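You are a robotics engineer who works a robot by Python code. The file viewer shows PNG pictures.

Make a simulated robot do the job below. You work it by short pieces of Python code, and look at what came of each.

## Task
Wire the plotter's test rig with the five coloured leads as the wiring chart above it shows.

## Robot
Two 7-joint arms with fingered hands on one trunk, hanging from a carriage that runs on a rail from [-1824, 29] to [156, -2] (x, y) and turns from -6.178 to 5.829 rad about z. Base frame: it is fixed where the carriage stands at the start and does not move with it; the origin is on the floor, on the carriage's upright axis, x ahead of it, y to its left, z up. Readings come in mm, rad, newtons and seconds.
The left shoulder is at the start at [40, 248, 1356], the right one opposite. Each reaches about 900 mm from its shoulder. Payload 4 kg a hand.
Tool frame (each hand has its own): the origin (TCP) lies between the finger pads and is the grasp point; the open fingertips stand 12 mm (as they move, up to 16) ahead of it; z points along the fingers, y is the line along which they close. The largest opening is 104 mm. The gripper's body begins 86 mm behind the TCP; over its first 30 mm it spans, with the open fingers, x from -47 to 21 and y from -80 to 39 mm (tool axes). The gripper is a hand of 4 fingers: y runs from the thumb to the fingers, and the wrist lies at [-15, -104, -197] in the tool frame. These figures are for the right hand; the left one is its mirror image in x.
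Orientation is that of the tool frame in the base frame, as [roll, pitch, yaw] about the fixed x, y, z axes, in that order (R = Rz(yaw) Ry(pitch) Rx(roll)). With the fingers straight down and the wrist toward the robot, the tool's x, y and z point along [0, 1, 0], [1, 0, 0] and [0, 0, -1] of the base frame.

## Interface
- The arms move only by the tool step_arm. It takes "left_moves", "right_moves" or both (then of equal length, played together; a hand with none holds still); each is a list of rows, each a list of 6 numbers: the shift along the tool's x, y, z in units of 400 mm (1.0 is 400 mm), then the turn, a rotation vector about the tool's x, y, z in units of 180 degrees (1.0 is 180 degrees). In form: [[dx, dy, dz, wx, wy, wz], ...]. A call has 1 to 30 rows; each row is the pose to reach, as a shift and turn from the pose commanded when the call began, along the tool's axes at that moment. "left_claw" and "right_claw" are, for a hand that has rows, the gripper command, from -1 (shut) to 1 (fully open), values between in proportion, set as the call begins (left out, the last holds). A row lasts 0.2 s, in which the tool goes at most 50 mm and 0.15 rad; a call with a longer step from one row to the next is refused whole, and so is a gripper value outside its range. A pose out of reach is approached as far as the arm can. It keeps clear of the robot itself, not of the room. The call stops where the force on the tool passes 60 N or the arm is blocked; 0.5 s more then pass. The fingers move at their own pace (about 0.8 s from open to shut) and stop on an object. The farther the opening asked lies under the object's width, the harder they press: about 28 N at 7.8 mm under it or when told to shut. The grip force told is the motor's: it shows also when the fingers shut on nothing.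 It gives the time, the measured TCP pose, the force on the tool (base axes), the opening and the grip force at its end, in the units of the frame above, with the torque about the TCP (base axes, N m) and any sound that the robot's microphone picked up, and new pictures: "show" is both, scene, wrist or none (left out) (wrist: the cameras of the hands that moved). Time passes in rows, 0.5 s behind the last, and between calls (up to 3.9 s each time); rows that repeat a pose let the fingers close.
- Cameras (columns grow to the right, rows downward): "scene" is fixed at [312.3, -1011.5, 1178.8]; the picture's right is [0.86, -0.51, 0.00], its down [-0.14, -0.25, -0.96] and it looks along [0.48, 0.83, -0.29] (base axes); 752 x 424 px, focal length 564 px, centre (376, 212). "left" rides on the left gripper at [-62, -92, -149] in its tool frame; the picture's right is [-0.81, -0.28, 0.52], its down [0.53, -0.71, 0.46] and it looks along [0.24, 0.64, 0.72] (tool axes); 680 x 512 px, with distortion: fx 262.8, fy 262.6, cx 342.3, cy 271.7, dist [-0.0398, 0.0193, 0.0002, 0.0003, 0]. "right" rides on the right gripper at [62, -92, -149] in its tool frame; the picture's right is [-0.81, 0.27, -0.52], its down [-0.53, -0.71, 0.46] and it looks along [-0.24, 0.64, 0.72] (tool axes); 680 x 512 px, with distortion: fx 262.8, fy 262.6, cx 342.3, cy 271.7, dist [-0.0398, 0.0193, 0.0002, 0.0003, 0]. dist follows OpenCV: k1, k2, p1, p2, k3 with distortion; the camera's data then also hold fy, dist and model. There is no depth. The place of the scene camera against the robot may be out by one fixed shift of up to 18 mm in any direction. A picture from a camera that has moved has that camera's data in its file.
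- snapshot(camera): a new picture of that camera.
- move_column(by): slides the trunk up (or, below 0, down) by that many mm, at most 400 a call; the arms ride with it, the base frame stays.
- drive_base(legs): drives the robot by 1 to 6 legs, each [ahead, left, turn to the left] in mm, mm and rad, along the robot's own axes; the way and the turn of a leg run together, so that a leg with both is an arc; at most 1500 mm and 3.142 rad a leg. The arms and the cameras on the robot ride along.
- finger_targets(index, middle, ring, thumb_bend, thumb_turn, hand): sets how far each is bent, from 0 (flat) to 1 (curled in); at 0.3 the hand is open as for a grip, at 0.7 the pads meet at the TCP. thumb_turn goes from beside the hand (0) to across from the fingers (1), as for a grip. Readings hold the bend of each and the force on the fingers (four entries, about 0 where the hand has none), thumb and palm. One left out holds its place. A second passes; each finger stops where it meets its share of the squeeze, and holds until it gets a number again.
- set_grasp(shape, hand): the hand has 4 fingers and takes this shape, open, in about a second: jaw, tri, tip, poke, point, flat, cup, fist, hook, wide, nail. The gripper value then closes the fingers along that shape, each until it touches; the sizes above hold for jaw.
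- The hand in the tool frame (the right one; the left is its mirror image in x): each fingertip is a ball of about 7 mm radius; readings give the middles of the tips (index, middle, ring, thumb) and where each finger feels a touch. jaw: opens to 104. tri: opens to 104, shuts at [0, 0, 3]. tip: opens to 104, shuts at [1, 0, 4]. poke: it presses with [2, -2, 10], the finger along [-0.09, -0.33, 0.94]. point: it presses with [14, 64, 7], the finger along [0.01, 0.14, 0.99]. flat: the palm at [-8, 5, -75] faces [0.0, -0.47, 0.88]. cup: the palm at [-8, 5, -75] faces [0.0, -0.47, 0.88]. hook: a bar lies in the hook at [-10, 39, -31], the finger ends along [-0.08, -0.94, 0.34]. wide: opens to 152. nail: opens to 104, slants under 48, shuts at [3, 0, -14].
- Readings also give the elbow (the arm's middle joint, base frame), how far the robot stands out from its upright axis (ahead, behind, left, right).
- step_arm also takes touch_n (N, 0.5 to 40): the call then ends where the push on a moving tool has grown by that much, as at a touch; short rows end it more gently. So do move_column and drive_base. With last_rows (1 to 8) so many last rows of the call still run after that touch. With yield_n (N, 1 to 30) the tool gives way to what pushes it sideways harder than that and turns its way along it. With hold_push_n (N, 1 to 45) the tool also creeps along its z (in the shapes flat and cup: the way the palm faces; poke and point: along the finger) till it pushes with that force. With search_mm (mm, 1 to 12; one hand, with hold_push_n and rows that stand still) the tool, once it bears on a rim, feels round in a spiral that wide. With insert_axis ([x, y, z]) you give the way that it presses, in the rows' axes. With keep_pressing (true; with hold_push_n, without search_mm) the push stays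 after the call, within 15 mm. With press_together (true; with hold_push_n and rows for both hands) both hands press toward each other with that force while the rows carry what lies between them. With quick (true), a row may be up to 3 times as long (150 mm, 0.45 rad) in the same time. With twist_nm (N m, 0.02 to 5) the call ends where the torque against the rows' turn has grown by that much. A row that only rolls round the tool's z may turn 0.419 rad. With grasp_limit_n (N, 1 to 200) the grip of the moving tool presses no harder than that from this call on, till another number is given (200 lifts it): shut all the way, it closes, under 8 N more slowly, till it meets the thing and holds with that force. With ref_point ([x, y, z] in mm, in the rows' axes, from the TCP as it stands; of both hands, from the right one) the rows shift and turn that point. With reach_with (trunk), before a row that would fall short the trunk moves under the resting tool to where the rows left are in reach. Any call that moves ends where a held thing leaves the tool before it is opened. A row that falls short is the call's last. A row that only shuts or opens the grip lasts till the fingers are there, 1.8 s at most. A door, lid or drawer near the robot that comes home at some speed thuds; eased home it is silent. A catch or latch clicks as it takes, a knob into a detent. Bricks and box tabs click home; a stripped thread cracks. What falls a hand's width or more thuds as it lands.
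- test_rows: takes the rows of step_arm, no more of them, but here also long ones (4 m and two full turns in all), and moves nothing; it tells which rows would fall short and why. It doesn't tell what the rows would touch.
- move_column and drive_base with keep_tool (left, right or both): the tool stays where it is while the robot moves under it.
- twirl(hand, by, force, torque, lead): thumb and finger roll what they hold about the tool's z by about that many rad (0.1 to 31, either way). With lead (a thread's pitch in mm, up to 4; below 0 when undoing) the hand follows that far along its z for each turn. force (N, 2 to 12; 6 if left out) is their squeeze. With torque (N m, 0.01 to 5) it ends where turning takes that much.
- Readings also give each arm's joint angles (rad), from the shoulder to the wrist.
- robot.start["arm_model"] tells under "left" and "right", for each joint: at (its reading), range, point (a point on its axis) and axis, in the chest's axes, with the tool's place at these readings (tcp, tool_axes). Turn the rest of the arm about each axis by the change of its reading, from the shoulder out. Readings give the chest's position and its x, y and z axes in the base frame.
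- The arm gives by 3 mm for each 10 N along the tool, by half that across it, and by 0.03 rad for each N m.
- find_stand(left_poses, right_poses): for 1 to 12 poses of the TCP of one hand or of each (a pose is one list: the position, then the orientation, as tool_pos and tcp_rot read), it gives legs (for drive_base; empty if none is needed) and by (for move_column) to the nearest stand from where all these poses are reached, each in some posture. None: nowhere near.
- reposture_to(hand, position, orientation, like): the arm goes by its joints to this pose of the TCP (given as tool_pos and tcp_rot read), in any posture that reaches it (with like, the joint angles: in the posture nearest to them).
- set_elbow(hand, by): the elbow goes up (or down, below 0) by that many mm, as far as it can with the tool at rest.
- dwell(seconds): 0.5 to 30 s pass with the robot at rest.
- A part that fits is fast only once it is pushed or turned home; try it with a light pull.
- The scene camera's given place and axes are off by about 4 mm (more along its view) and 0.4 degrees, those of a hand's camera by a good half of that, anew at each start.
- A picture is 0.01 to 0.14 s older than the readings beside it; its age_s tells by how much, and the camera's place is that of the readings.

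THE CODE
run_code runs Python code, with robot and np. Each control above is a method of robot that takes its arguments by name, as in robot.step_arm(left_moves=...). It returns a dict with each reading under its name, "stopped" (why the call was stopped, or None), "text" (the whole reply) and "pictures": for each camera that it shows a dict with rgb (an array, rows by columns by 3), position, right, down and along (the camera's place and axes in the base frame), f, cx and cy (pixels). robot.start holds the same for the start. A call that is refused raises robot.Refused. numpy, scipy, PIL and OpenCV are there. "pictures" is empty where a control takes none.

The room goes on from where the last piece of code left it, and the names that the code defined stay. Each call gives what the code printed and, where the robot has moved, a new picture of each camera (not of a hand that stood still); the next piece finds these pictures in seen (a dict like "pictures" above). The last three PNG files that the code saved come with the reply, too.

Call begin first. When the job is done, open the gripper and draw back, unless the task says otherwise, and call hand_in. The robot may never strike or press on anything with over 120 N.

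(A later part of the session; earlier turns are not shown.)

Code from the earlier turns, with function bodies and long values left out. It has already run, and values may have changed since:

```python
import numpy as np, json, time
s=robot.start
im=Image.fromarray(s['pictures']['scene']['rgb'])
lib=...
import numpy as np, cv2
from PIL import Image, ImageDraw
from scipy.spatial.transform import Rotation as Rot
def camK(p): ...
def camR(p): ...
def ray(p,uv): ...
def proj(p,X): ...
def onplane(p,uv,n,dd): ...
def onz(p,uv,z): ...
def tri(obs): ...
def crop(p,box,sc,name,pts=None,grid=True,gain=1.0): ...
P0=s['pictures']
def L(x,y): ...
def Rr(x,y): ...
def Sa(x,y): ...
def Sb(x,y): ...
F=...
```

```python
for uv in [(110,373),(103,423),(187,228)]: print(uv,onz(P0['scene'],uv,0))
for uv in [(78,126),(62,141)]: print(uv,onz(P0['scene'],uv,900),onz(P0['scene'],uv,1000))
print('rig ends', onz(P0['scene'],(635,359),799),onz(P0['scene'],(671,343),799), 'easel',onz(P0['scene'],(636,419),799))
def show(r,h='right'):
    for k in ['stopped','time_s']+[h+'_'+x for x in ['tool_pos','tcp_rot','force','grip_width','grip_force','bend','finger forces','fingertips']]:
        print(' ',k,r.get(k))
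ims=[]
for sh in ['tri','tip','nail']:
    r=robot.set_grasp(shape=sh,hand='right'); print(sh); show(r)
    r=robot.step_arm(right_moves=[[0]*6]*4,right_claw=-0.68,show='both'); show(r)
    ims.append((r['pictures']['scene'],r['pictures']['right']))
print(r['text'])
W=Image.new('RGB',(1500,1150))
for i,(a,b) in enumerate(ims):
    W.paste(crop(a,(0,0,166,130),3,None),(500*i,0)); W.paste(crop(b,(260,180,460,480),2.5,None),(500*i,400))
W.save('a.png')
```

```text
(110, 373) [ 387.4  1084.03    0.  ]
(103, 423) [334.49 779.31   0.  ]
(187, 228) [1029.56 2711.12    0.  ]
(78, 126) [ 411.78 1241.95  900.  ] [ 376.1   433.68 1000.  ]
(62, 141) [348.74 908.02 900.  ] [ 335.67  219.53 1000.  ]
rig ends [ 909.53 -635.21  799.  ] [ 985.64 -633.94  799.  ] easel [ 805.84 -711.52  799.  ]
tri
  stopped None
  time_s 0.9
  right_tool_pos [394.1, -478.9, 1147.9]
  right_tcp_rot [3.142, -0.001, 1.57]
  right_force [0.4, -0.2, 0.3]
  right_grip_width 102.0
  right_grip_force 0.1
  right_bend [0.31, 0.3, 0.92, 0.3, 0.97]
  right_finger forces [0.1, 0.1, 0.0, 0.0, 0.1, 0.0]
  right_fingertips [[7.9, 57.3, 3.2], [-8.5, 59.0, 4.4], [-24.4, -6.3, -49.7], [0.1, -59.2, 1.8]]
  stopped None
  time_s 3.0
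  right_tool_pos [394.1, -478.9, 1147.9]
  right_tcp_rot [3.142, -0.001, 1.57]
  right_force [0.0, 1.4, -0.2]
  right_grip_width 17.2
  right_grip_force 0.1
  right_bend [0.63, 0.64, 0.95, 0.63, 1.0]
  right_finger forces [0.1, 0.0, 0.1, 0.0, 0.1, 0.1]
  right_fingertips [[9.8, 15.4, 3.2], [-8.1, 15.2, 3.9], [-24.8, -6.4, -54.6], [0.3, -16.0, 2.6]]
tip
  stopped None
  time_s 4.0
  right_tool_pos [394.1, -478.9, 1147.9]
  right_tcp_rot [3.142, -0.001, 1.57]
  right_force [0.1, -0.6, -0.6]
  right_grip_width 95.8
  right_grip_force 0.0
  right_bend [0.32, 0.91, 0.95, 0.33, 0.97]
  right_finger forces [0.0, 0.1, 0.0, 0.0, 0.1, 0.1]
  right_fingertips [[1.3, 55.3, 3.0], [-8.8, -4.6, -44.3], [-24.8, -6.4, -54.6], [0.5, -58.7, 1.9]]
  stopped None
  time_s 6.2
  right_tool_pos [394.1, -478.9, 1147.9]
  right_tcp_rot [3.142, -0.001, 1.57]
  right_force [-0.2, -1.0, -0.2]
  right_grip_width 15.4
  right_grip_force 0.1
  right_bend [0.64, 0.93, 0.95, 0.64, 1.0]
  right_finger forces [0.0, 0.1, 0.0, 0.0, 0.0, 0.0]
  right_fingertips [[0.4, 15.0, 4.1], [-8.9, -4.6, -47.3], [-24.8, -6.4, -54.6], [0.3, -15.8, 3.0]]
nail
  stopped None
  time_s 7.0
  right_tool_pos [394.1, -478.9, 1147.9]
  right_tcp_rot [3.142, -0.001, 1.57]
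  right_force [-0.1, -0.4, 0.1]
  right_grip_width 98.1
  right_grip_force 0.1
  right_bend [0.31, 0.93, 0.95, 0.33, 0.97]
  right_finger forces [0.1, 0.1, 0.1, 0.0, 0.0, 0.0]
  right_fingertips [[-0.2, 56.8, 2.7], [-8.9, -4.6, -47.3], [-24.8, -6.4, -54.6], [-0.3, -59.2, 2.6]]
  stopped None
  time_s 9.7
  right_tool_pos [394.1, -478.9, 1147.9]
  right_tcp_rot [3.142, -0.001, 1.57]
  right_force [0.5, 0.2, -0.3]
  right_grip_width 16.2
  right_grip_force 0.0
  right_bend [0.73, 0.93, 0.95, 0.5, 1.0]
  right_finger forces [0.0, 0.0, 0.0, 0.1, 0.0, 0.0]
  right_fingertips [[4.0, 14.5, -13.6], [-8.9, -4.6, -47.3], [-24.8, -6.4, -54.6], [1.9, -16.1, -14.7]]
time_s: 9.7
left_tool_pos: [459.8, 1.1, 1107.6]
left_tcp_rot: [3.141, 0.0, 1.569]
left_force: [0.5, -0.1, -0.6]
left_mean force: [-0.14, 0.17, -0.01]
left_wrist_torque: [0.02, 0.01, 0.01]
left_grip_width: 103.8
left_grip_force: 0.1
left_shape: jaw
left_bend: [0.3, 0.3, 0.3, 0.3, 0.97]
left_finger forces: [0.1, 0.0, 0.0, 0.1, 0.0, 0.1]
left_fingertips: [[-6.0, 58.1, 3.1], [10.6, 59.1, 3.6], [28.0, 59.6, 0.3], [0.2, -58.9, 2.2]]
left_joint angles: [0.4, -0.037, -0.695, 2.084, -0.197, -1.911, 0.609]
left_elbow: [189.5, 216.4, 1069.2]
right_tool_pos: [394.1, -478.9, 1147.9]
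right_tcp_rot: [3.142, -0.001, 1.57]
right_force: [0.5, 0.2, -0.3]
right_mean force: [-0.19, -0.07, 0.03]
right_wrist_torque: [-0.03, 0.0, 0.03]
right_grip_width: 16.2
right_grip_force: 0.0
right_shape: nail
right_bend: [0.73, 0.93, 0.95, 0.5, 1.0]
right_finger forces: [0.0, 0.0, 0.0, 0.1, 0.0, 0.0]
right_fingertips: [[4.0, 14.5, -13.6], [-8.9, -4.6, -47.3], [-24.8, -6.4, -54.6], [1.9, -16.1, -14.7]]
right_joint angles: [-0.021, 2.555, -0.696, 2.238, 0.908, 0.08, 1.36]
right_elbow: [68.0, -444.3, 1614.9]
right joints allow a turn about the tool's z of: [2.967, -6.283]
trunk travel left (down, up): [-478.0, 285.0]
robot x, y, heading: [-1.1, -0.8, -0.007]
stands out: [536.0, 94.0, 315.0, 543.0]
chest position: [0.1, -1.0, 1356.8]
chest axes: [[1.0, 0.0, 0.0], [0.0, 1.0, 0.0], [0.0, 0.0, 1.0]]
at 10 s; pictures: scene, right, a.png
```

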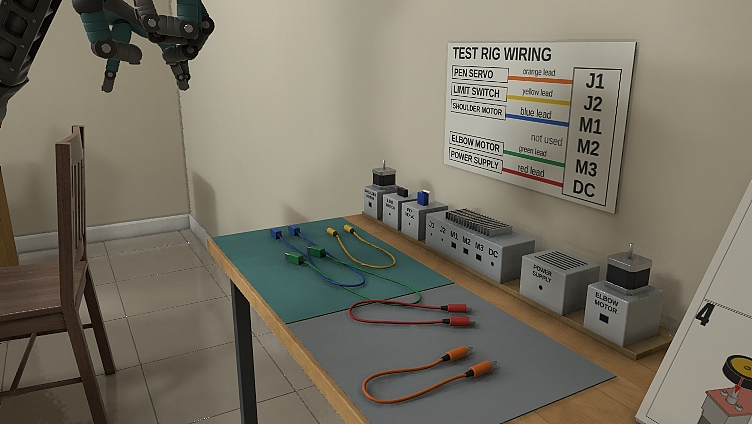

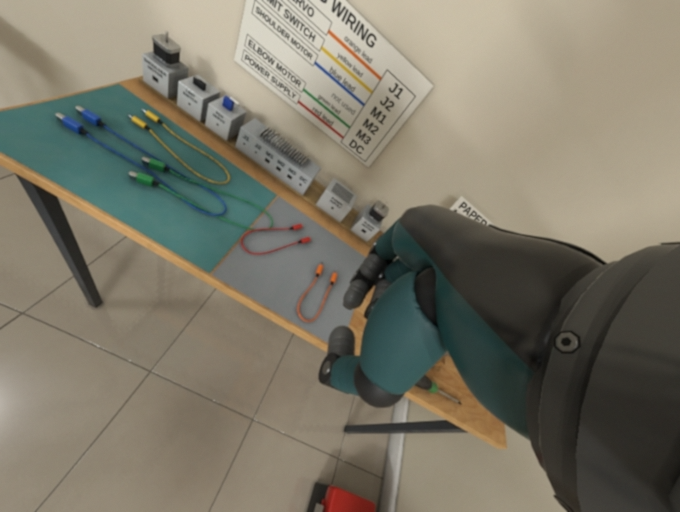

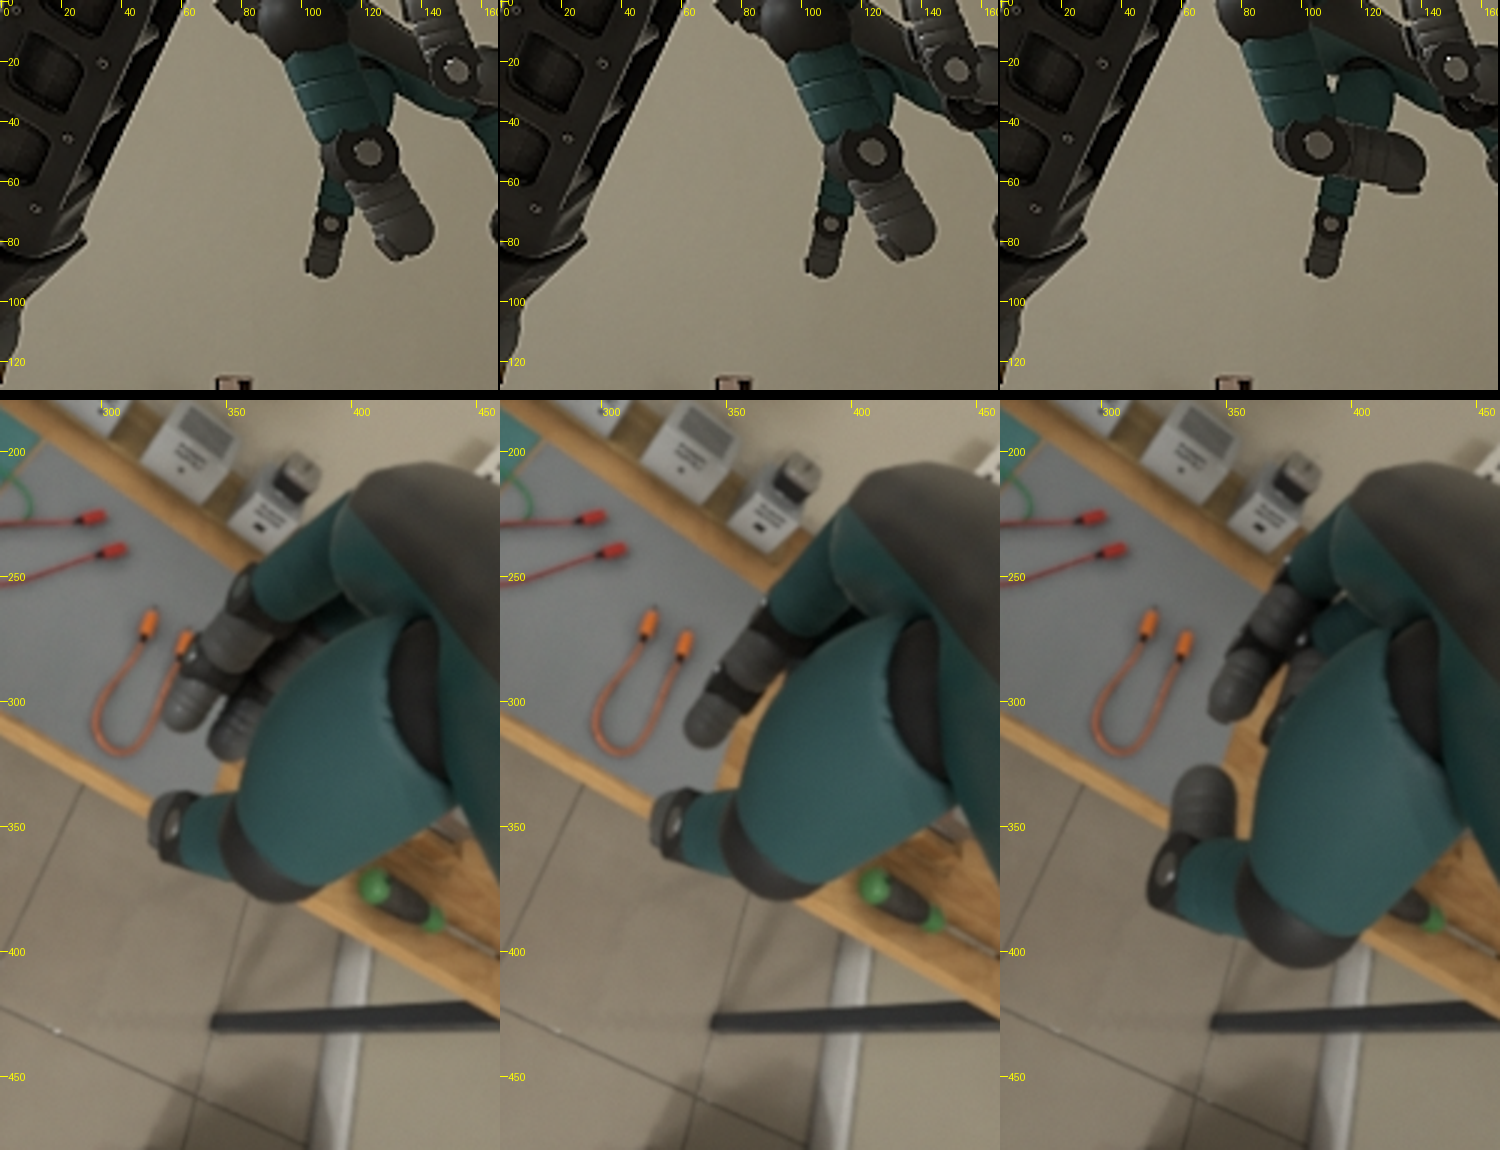

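```python
lib2='''
from scipy.optimize import least_squares
ST={}
def upd(r):
    for k,v in r.items():
        if k not in('pictures',): ST[k]=v
    return r
def pose(h,r=None):
    r=r or ST
    return np.array(r[h+'_tool_pos'],float),Rot.from_euler('xyz',r[h+'_tcp_rot']).as_matrix()
def rpy(R): return Rot.from_matrix(R).as_euler('xyz').tolist()
def Rz(a): return Rot.from_euler('z',a,degrees=True).as_matrix()
def Ry(a): return Rot.from_euler('y',a,degrees=True).as_matrix()
def Rx(a): return Rot.from_euler('x',a,degrees=True).as_matrix()
RD=np.diag([1.,-1,-1])   # tool x=+X, z down
def Rg(yaw,tilt=0,roll=0):
    # tool x heads yaw; tilt>0: fingers lean toward tool x ; roll about the heading
    return Rz(yaw)@Rx(roll)@Ry(-tilt)@RD
def mkrows(h,way,step=30,ast=0.12,hold=0):
    p0,R0=pose(h); rows=[]; pa,Ra=p0,R0
    for p,R in way:
        p=np.array(p,float) if p is not None else pa; R=Ra if R is None else R
        rv=Rot.from_matrix(Ra.T@R).as_rotvec()
        n=max(1,int(np.ceil(max(np.linalg.norm(p-pa)/step,np.linalg.norm(rv)/ast))))
        for i in range(1,n+1):
            t=i/n; pi=pa+(p-pa)*t; Ri=Ra@Rot.from_rotvec(rv*t).as_matrix()
            rows.append(np.r_[R0.T@(pi-p0)/400,Rot.from_matrix(R0.T@Ri).as_rotvec()/np.pi].tolist())
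        pa,Ra=p,R
    return rows+[rows[-1]]*hold
def brief(h,r):
    p,R=pose(h,r)
    print(h,'t',r['time_s'],'stop',r['stopped'],'p',p,'rpy',np.degrees(r[h+'_tcp_rot']).round(1),'F',r.get(h+'_mean force',r[h+'_force']),'w',r[h+'_grip_width'],'g',r[h+'_grip_force'],'snd',[v for k,v in r.items() if 'sound' in k or 'heard' in k])
def go(h,p=None,R=None,step=30,ast=0.12,hold=0,way=None,quiet=False,**kw):
    way=way or [(p,R)]
    rows=mkrows(h,way,step,ast,hold)
    if len(rows)>30: raise Exception('too many rows %d'%len(rows))
    if 'claw' in kw: kw[h+'_claw']=kw.pop('claw')
    r=upd(robot.step_arm(**{h+'_moves':rows},**kw))
    if not quiet: brief(h,r)
    return r
def test(h,way,step=30):
    rows=mkrows(h,way,step)
    r=robot.test_rows(**{h+'_moves':rows[:30]}); return r['text']
def snap(c):
    r=robot.snapshot(camera=c); p=r['pictures'][c]
    if c!='scene': p['tool']=pose(c)
    return p
AM=robot.start['arm_model']
def fk(h,q):
    m=AM[h]; R=np.eye(3); t=np.zeros(3); pts=[]
    for i in range(7):
        a=np.array(m['axis'][i]); a=a/np.linalg.norm(a); c=np.array(m['point'][i])
        pts.append(R@c+t)
        Ri=Rot.from_rotvec(a*(q[i]-m['at'][i])).as_matrix()
        t=t+R@(c-Ri@c); R=R@Ri
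    return R@np.array(m['tcp'])+t,R@np.array(m['tool_axes']).T,np.array(pts)
def ik(h,p,R,base,q0=None,n=6,rng=np.random.default_rng(0),mar=0.08):
    bx,by,psi,cz=base; B=Rz(psi); o=np.array([bx,by,cz])
    pl=B.T@(np.array(p)-o); Rl=B.T@R
    lo,hi=np.array(AM[h]['range']).T; lo=lo+mar; hi=hi-mar; out=[]
    for k in range(n):
        qs=np.clip(q0,lo+1e-3,hi-1e-3) if (q0 is not None and k==0) else rng.uniform(lo,hi)
        def f(q):
            a,b,_=fk(h,q); return np.r_[(a-pl),200*Rot.from_matrix(b.T@Rl).as_rotvec(),0.02*(q-qs)]
        sol=least_squares(f,qs,bounds=(lo,hi),max_nfev=60)
        e=np.linalg.norm(sol.fun[:6]); out.append((e,sol.x,(B@fk(h,sol.x)[2].T).T+o))
    out.sort(key=lambda a:a[0]); return out
'''
open('lib2.py','w').write(lib2); exec(lib2)
upd(r)
print(fk('right',ST['right_joint angles'])[:2])
t0=time.time()
for psi in [0,30,45,60,90]:
  for cz in [1200,1350]:
    res=[]
    for p,R in [((865,33,833),Rg(0)),((865,-270,833),Rg(0)),((865,-590,833),Rg(0)),((865,-590,833),Rg(0,25)),((810,-23,808),Rg(90)),((650,-130,808),Rg(80)),((705,-526,808),Rg(-10))]:
        o=ik('right',p,R,(150,-2,psi,cz),n=3); res.append(round(o[0][0],1))
    print(psi,cz,res,round(time.time()-t0))
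```

```text
(array([ 394.25, -479.6 , -209.03]), array([[-0.,  1., -0.],
       [ 1.,  0.,  0.],
       [ 0., -0., -1.]]))
0 1200 [np.float64(91.2), np.float64(5.4), np.float64(30.1), np.float64(0.0), np.float64(187.8), np.float64(0.0), np.float64(0.0)] 5
0 1350 [np.float64(105.4), np.float64(42.3), np.float64(70.3), np.float64(30.6), np.float64(0.0), np.float64(0.0), np.float64(0.0)] 10
30 1200 [np.float64(0.0), np.float64(0.0), np.float64(0.0), np.float64(0.0), np.float64(0.0), np.float64(59.5), np.float64(0.0)] 16
30 1350 [np.float64(22.7), np.float64(0.0), np.float64(9.9), np.float64(0.0), np.float64(0.0), np.float64(17.6), np.float64(0.0)] 22
45 1200 [np.float64(0.0), np.float64(0.0), np.float64(0.0), np.float64(0.0), np.float64(0.0), np.float64(19.1), np.float64(0.0)] 28
45 1350 [np.float64(0.0), np.float64(0.0), np.float64(0.4), np.float64(0.0), np.float64(0.0), np.float64(0.0), np.float64(0.0)] 34
60 1200 [np.float64(0.0), np.float64(0.0), np.float64(0.0), np.float64(0.0), np.float64(0.0), np.float64(37.2), np.float64(0.0)] 41
60 1350 [np.float64(0.0), np.float64(0.0), np.float64(7.5), np.float64(0.0), np.float64(0.0), np.float64(0.0), np.float64(0.0)] 48
90 1200 [np.float64(0.0), np.float64(0.0), np.float64(25.1), np.float64(0.0), np.float64(0.0), np.float64(0.0), np.float64(7.6)] 55
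90 1350 [np.float64(0.0), np.float64(0.0), np.float64(69.1), np.float64(49.3), np.float64(0.0), np.float64(0.0), np.float64(0.0)] 61
at 10 s; pictures: none, as the robot has not moved
```

```python
r=upd(robot.drive_base(legs=[[150,0,0]])); print(r['stopped'],r['robot x, y, heading'],r['chest position']); brief('left',r); brief('right',r)
r=upd(robot.set_grasp(shape='fist',hand='left'))
RS=Rg(90)
print(test('left',[((690,10,900),RS)]))
```

```text
None [148.9, -6.4, -0.002] [151.5, -1.9, 1355.8]
left t 11.4 stop None p [ 610.4    0.9 1106.9] rpy [180.   0.  90.] F [-0.5, -0.2, -0.4] w 103.4 g 0.0 snd []
right t 11.4 stop None p [ 546.6 -480.6 1147.1] rpy [180.   -0.1  90.1] F [0.4, 0.1, -0.2] w 16.2 g 0.1 snd []
every row is in reach
left fingertips at the last pose, as now bent (base frame): [[683.0, 5.0, 955.0], [682.0, 20.0, 954.0], [679.0, 35.0, 960.0], [711.0, -10.0, 921.0]]
at 13 s; pictures: scene, right, left
```

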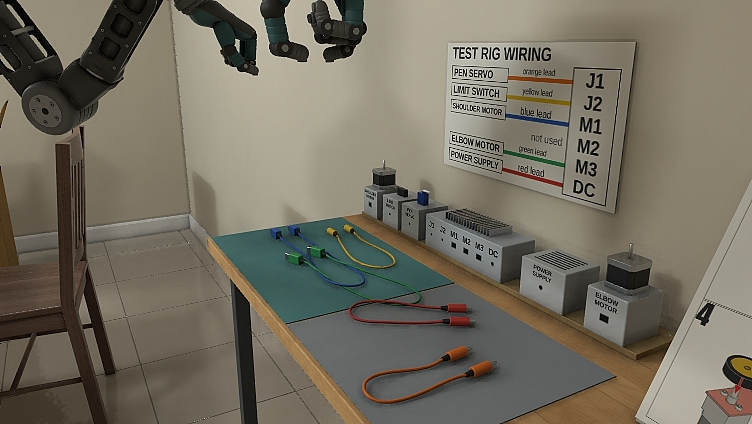

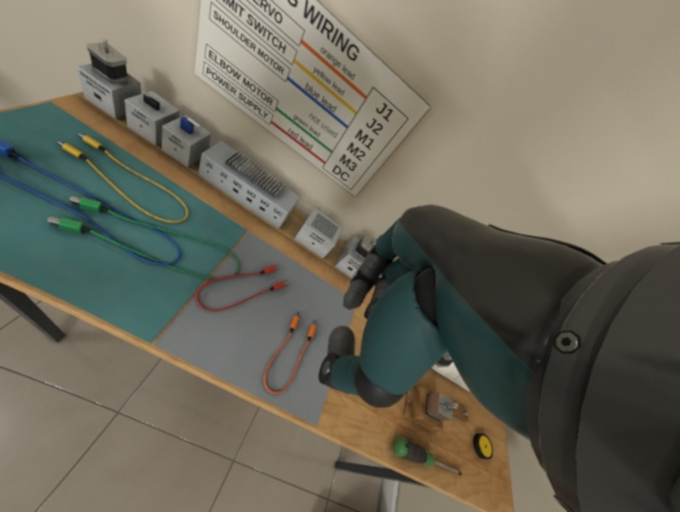

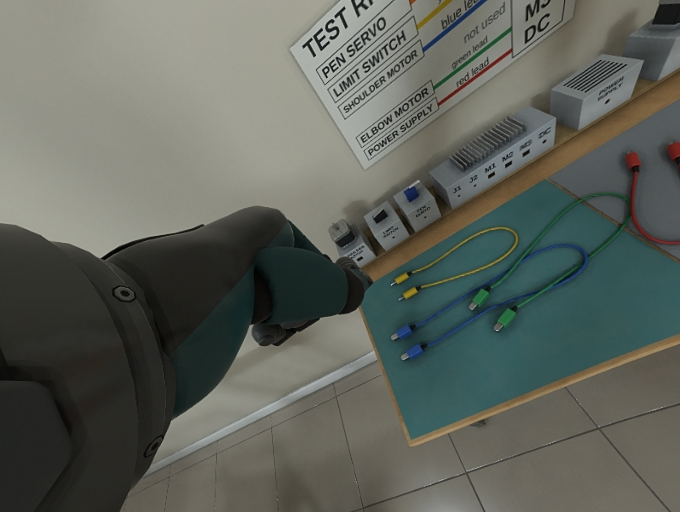

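```python
PL=[]
r=go('left',(700,90,860),RS,hold=1); print(r['left_elbow'])
p=snap('left'); PL.append(p)
crop(p,(340,100,680,440),4,'a.png')
```

```text
left t 15.6 stop None p [698.6  88.4 861. ] rpy [180.   0.  90.] F [0.2, -0.7, 0.2] w 0.0 g 0.0 snd []
[306.4, 312.0, 1059.8]
at 16 s; pictures: scene, left, a.png
```

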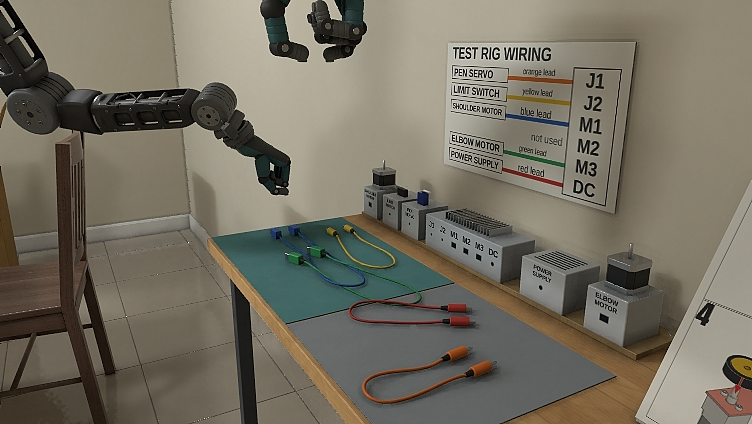

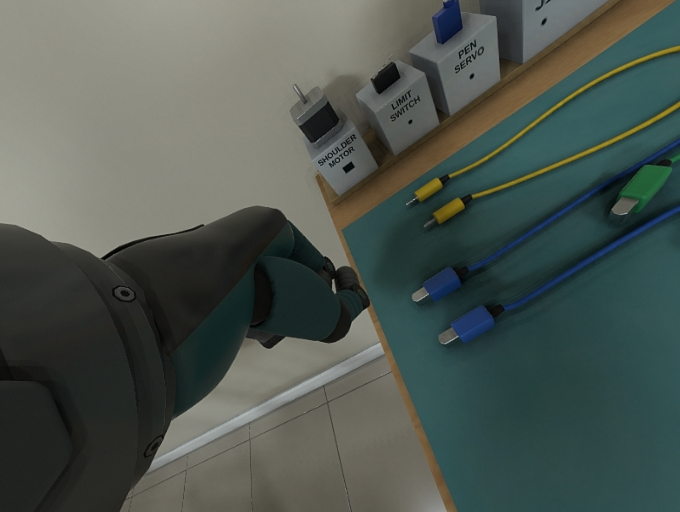

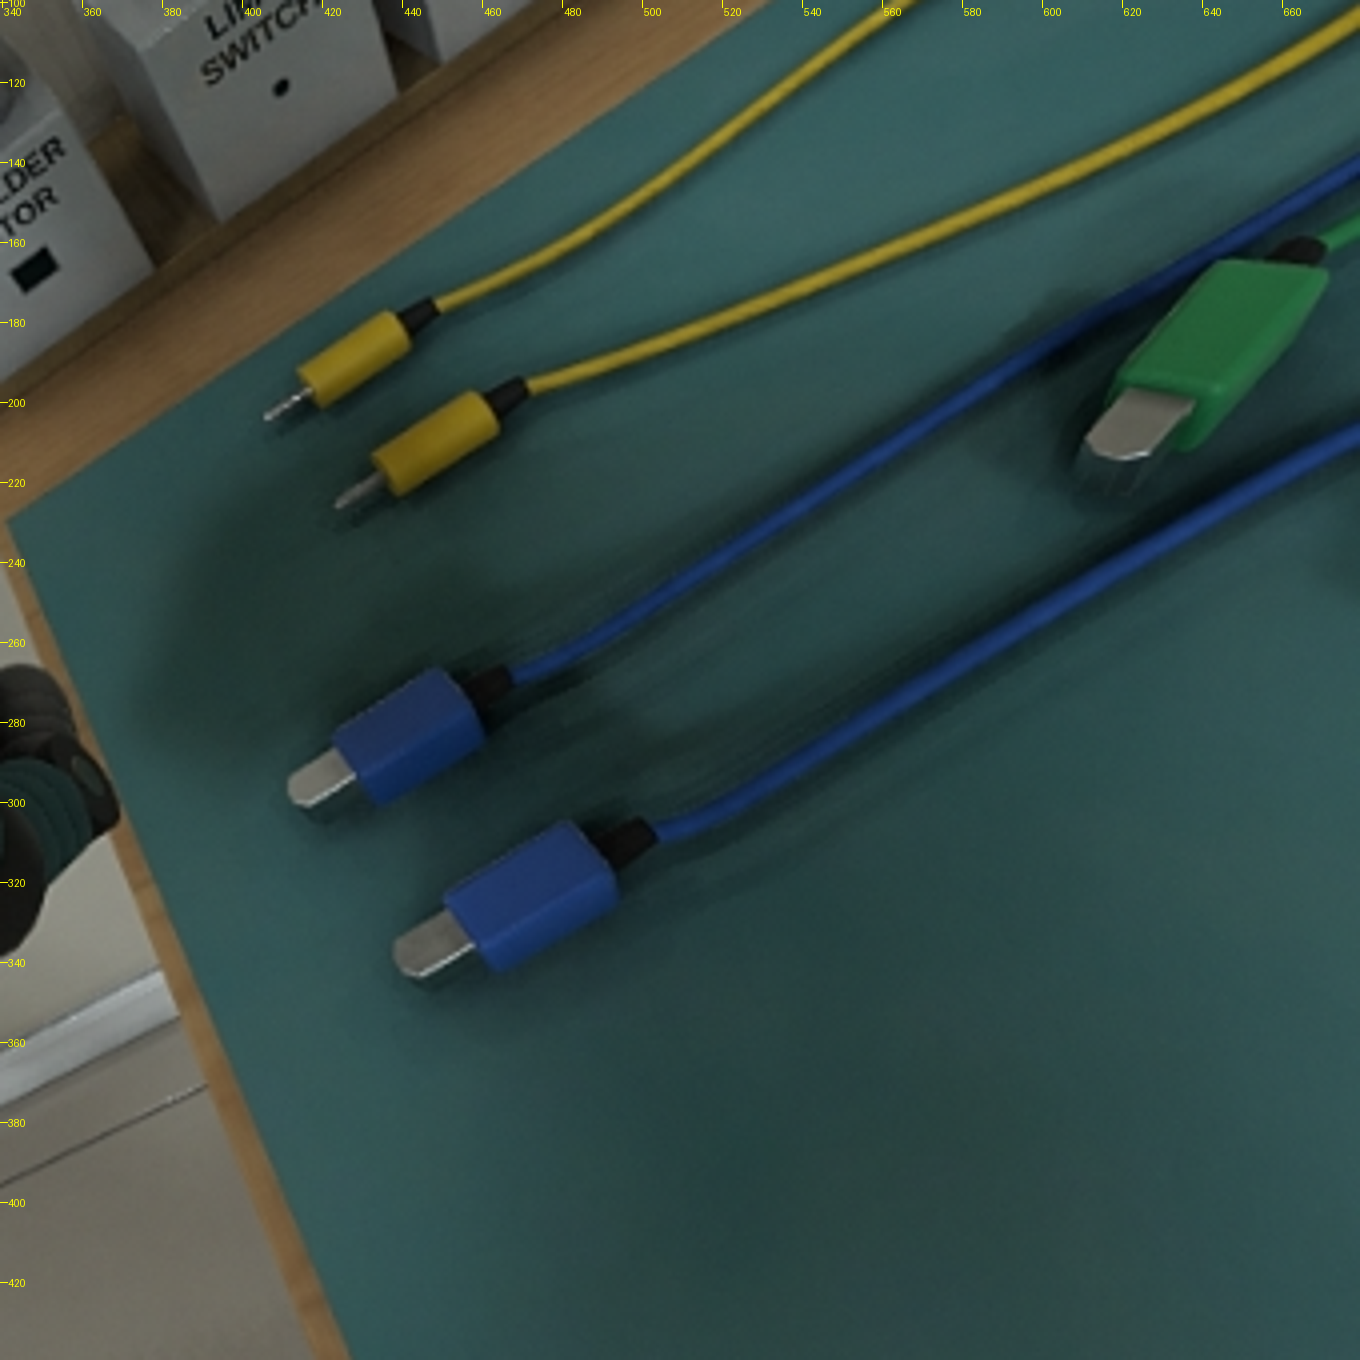

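```python
r=go('left',(700,-40,860),RS,hold=1); print(r['left_elbow'])
p=snap('left'); PL.append(p); crop(p,(300,0,680,440),3,'a.png',gain=1.3)
r=go('left',(700,-170,870),RS,hold=1); print(r['left_elbow'])
p=snap('left'); PL.append(p); crop(p,(300,0,680,440),3,'b.png',gain=1.3)
RF=Ry(-35)@RS
print(RF)
print(test('left',[((800,-150,900),RF)]))
```

```text
left t 17.4 stop None p [700.3 -38.4 859.2] rpy [180.   0.  90.] F [0.4, 0.5, -0.3] w 0.0 g 0.2 snd []
[349.9, 226.3, 1068.8]
left t 19.1 stop None p [ 699.6 -171.9  868. ] rpy [180.   0.  90.] F [-0.7, -0.2, -0.3] w 0.0 g 0.0 snd []
[419.9, 135.5, 1150.9]
[[ 0.    0.82  0.57]
 [ 1.   -0.    0.  ]
 [ 0.    0.57 -0.82]]
every row is in reach
left fingertips at the last pose, as now bent (base frame): [[764.0, -153.0, 946.0], [762.0, -138.0, 945.0], [758.0, -123.0, 948.0], [805.0, -168.0, 928.0]]
at 19 s; pictures: scene, left, a.png, b.png
```

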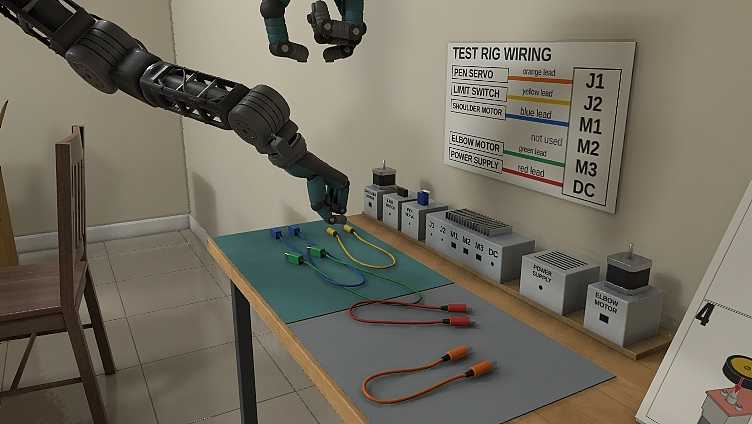

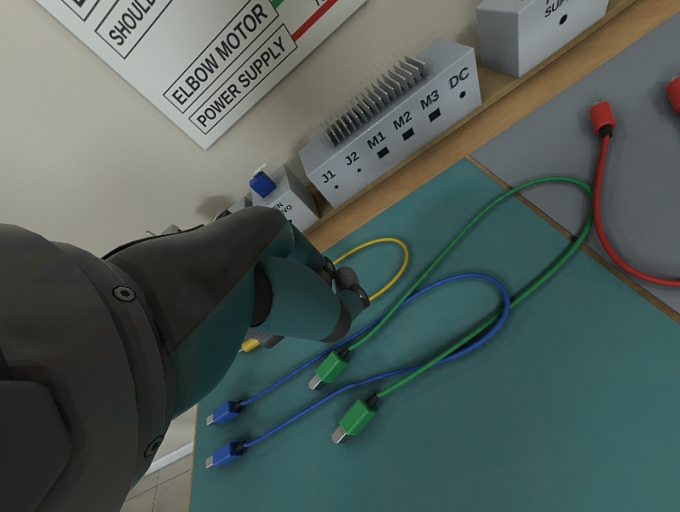

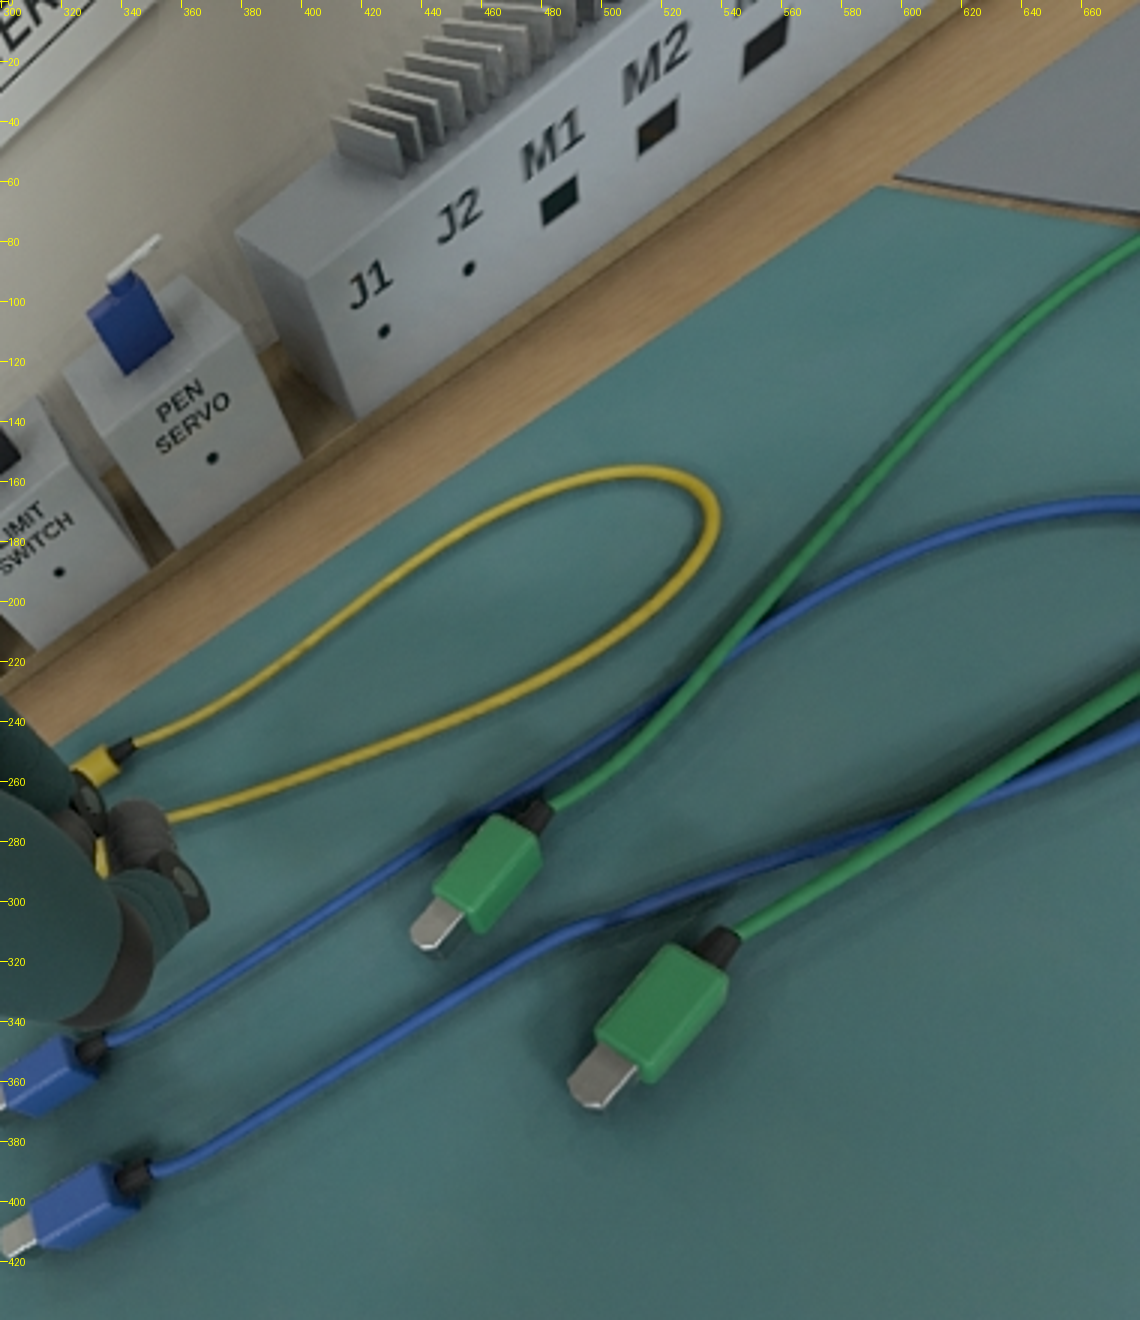

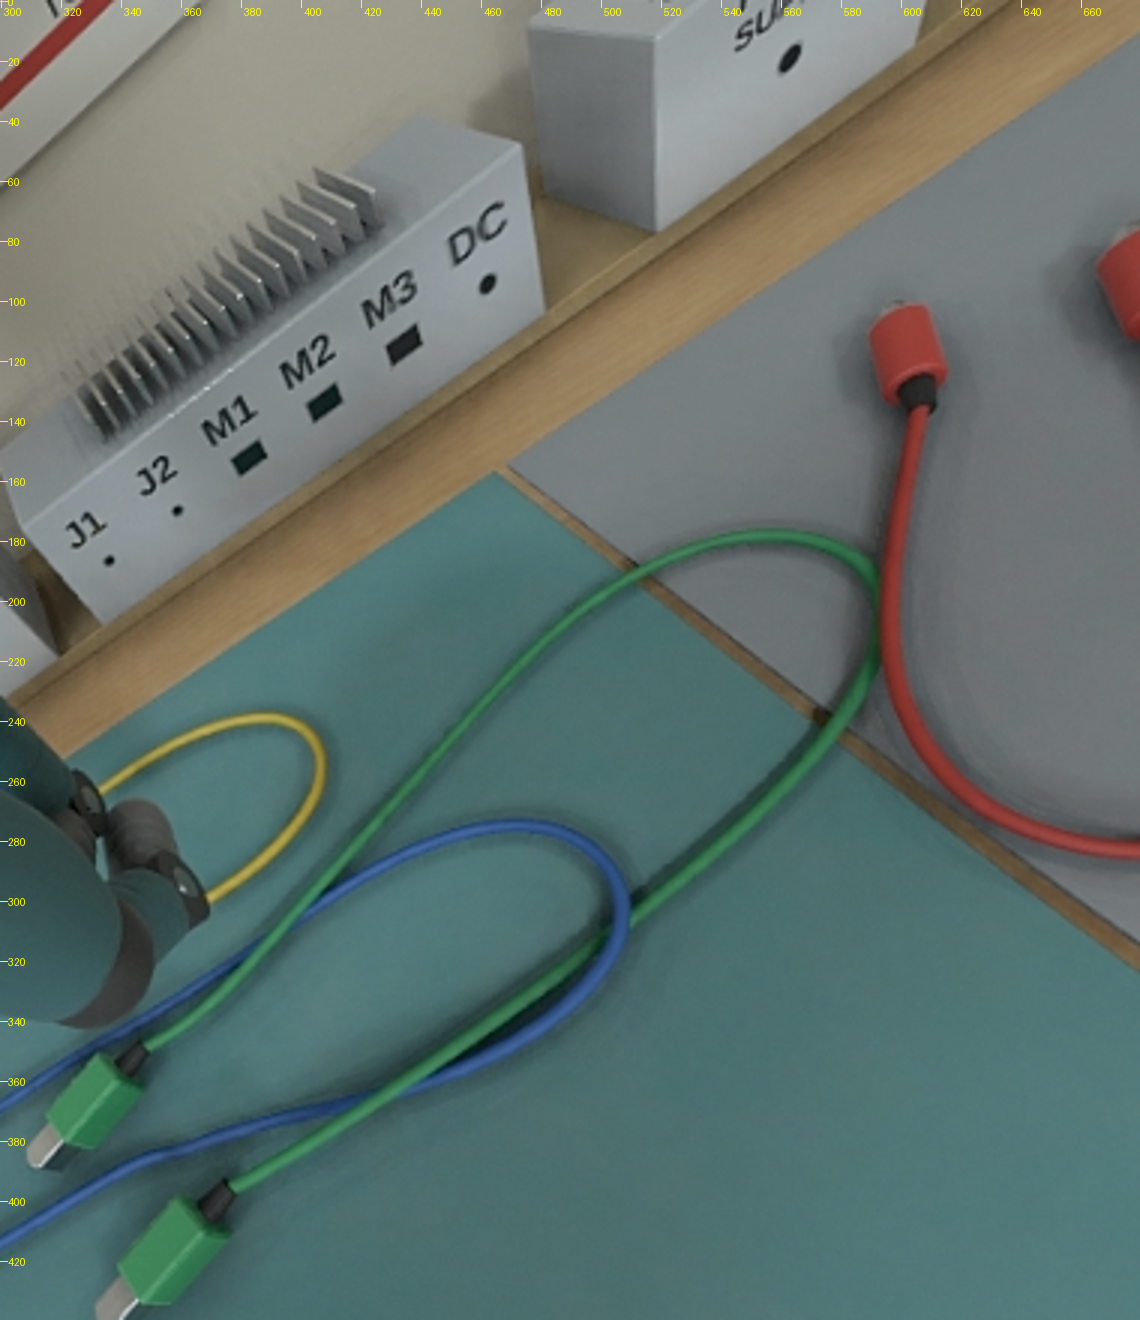

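```python
r=go('left',(800,-150,900),RF,hold=1); print(r['left_elbow'])
p=snap('left'); PL.append(p); crop(p,(300,100,680,440),3,'a.png',gain=1.2)
r=go('left',(830,100,890),RF,hold=1); print(r['left_elbow'])
p=snap('left'); PL.append(p); crop(p,(300,100,680,440),3,'b.png',gain=1.2)
r=go('left',(830,-30,890),Rz(-15)@RF,hold=1); print(r['left_elbow'])
p=snap('left'); PL.append(p); crop(p,(300,100,680,440),3,'c.png',gain=1.2)
```

```text
left t 21.0 stop None p [ 801.9 -148.7  902.6] rpy [145.    0.2  90.2] F [-0.6, -0.1, 0.5] w 0.0 g 0.0 snd []
[422.4, 127.3, 1159.5]
left t 23.5 stop None p [828.6 101.1 888.9] rpy [145.1   0.   89.7] F [-1.1, -0.2, 0.2] w 0.0 g 0.1 snd []
[427.0, 351.7, 1158.3]
left t 25.1 stop None p [832.  -29.1 891.4] rpy [144.9  -0.1  75.5] F [-0.4, 0.2, 0.1] w 0.0 g 0.0 snd []
[447.8, 278.5, 1157.0]
at 25 s; pictures: scene, left, a.png, b.png, c.png
```

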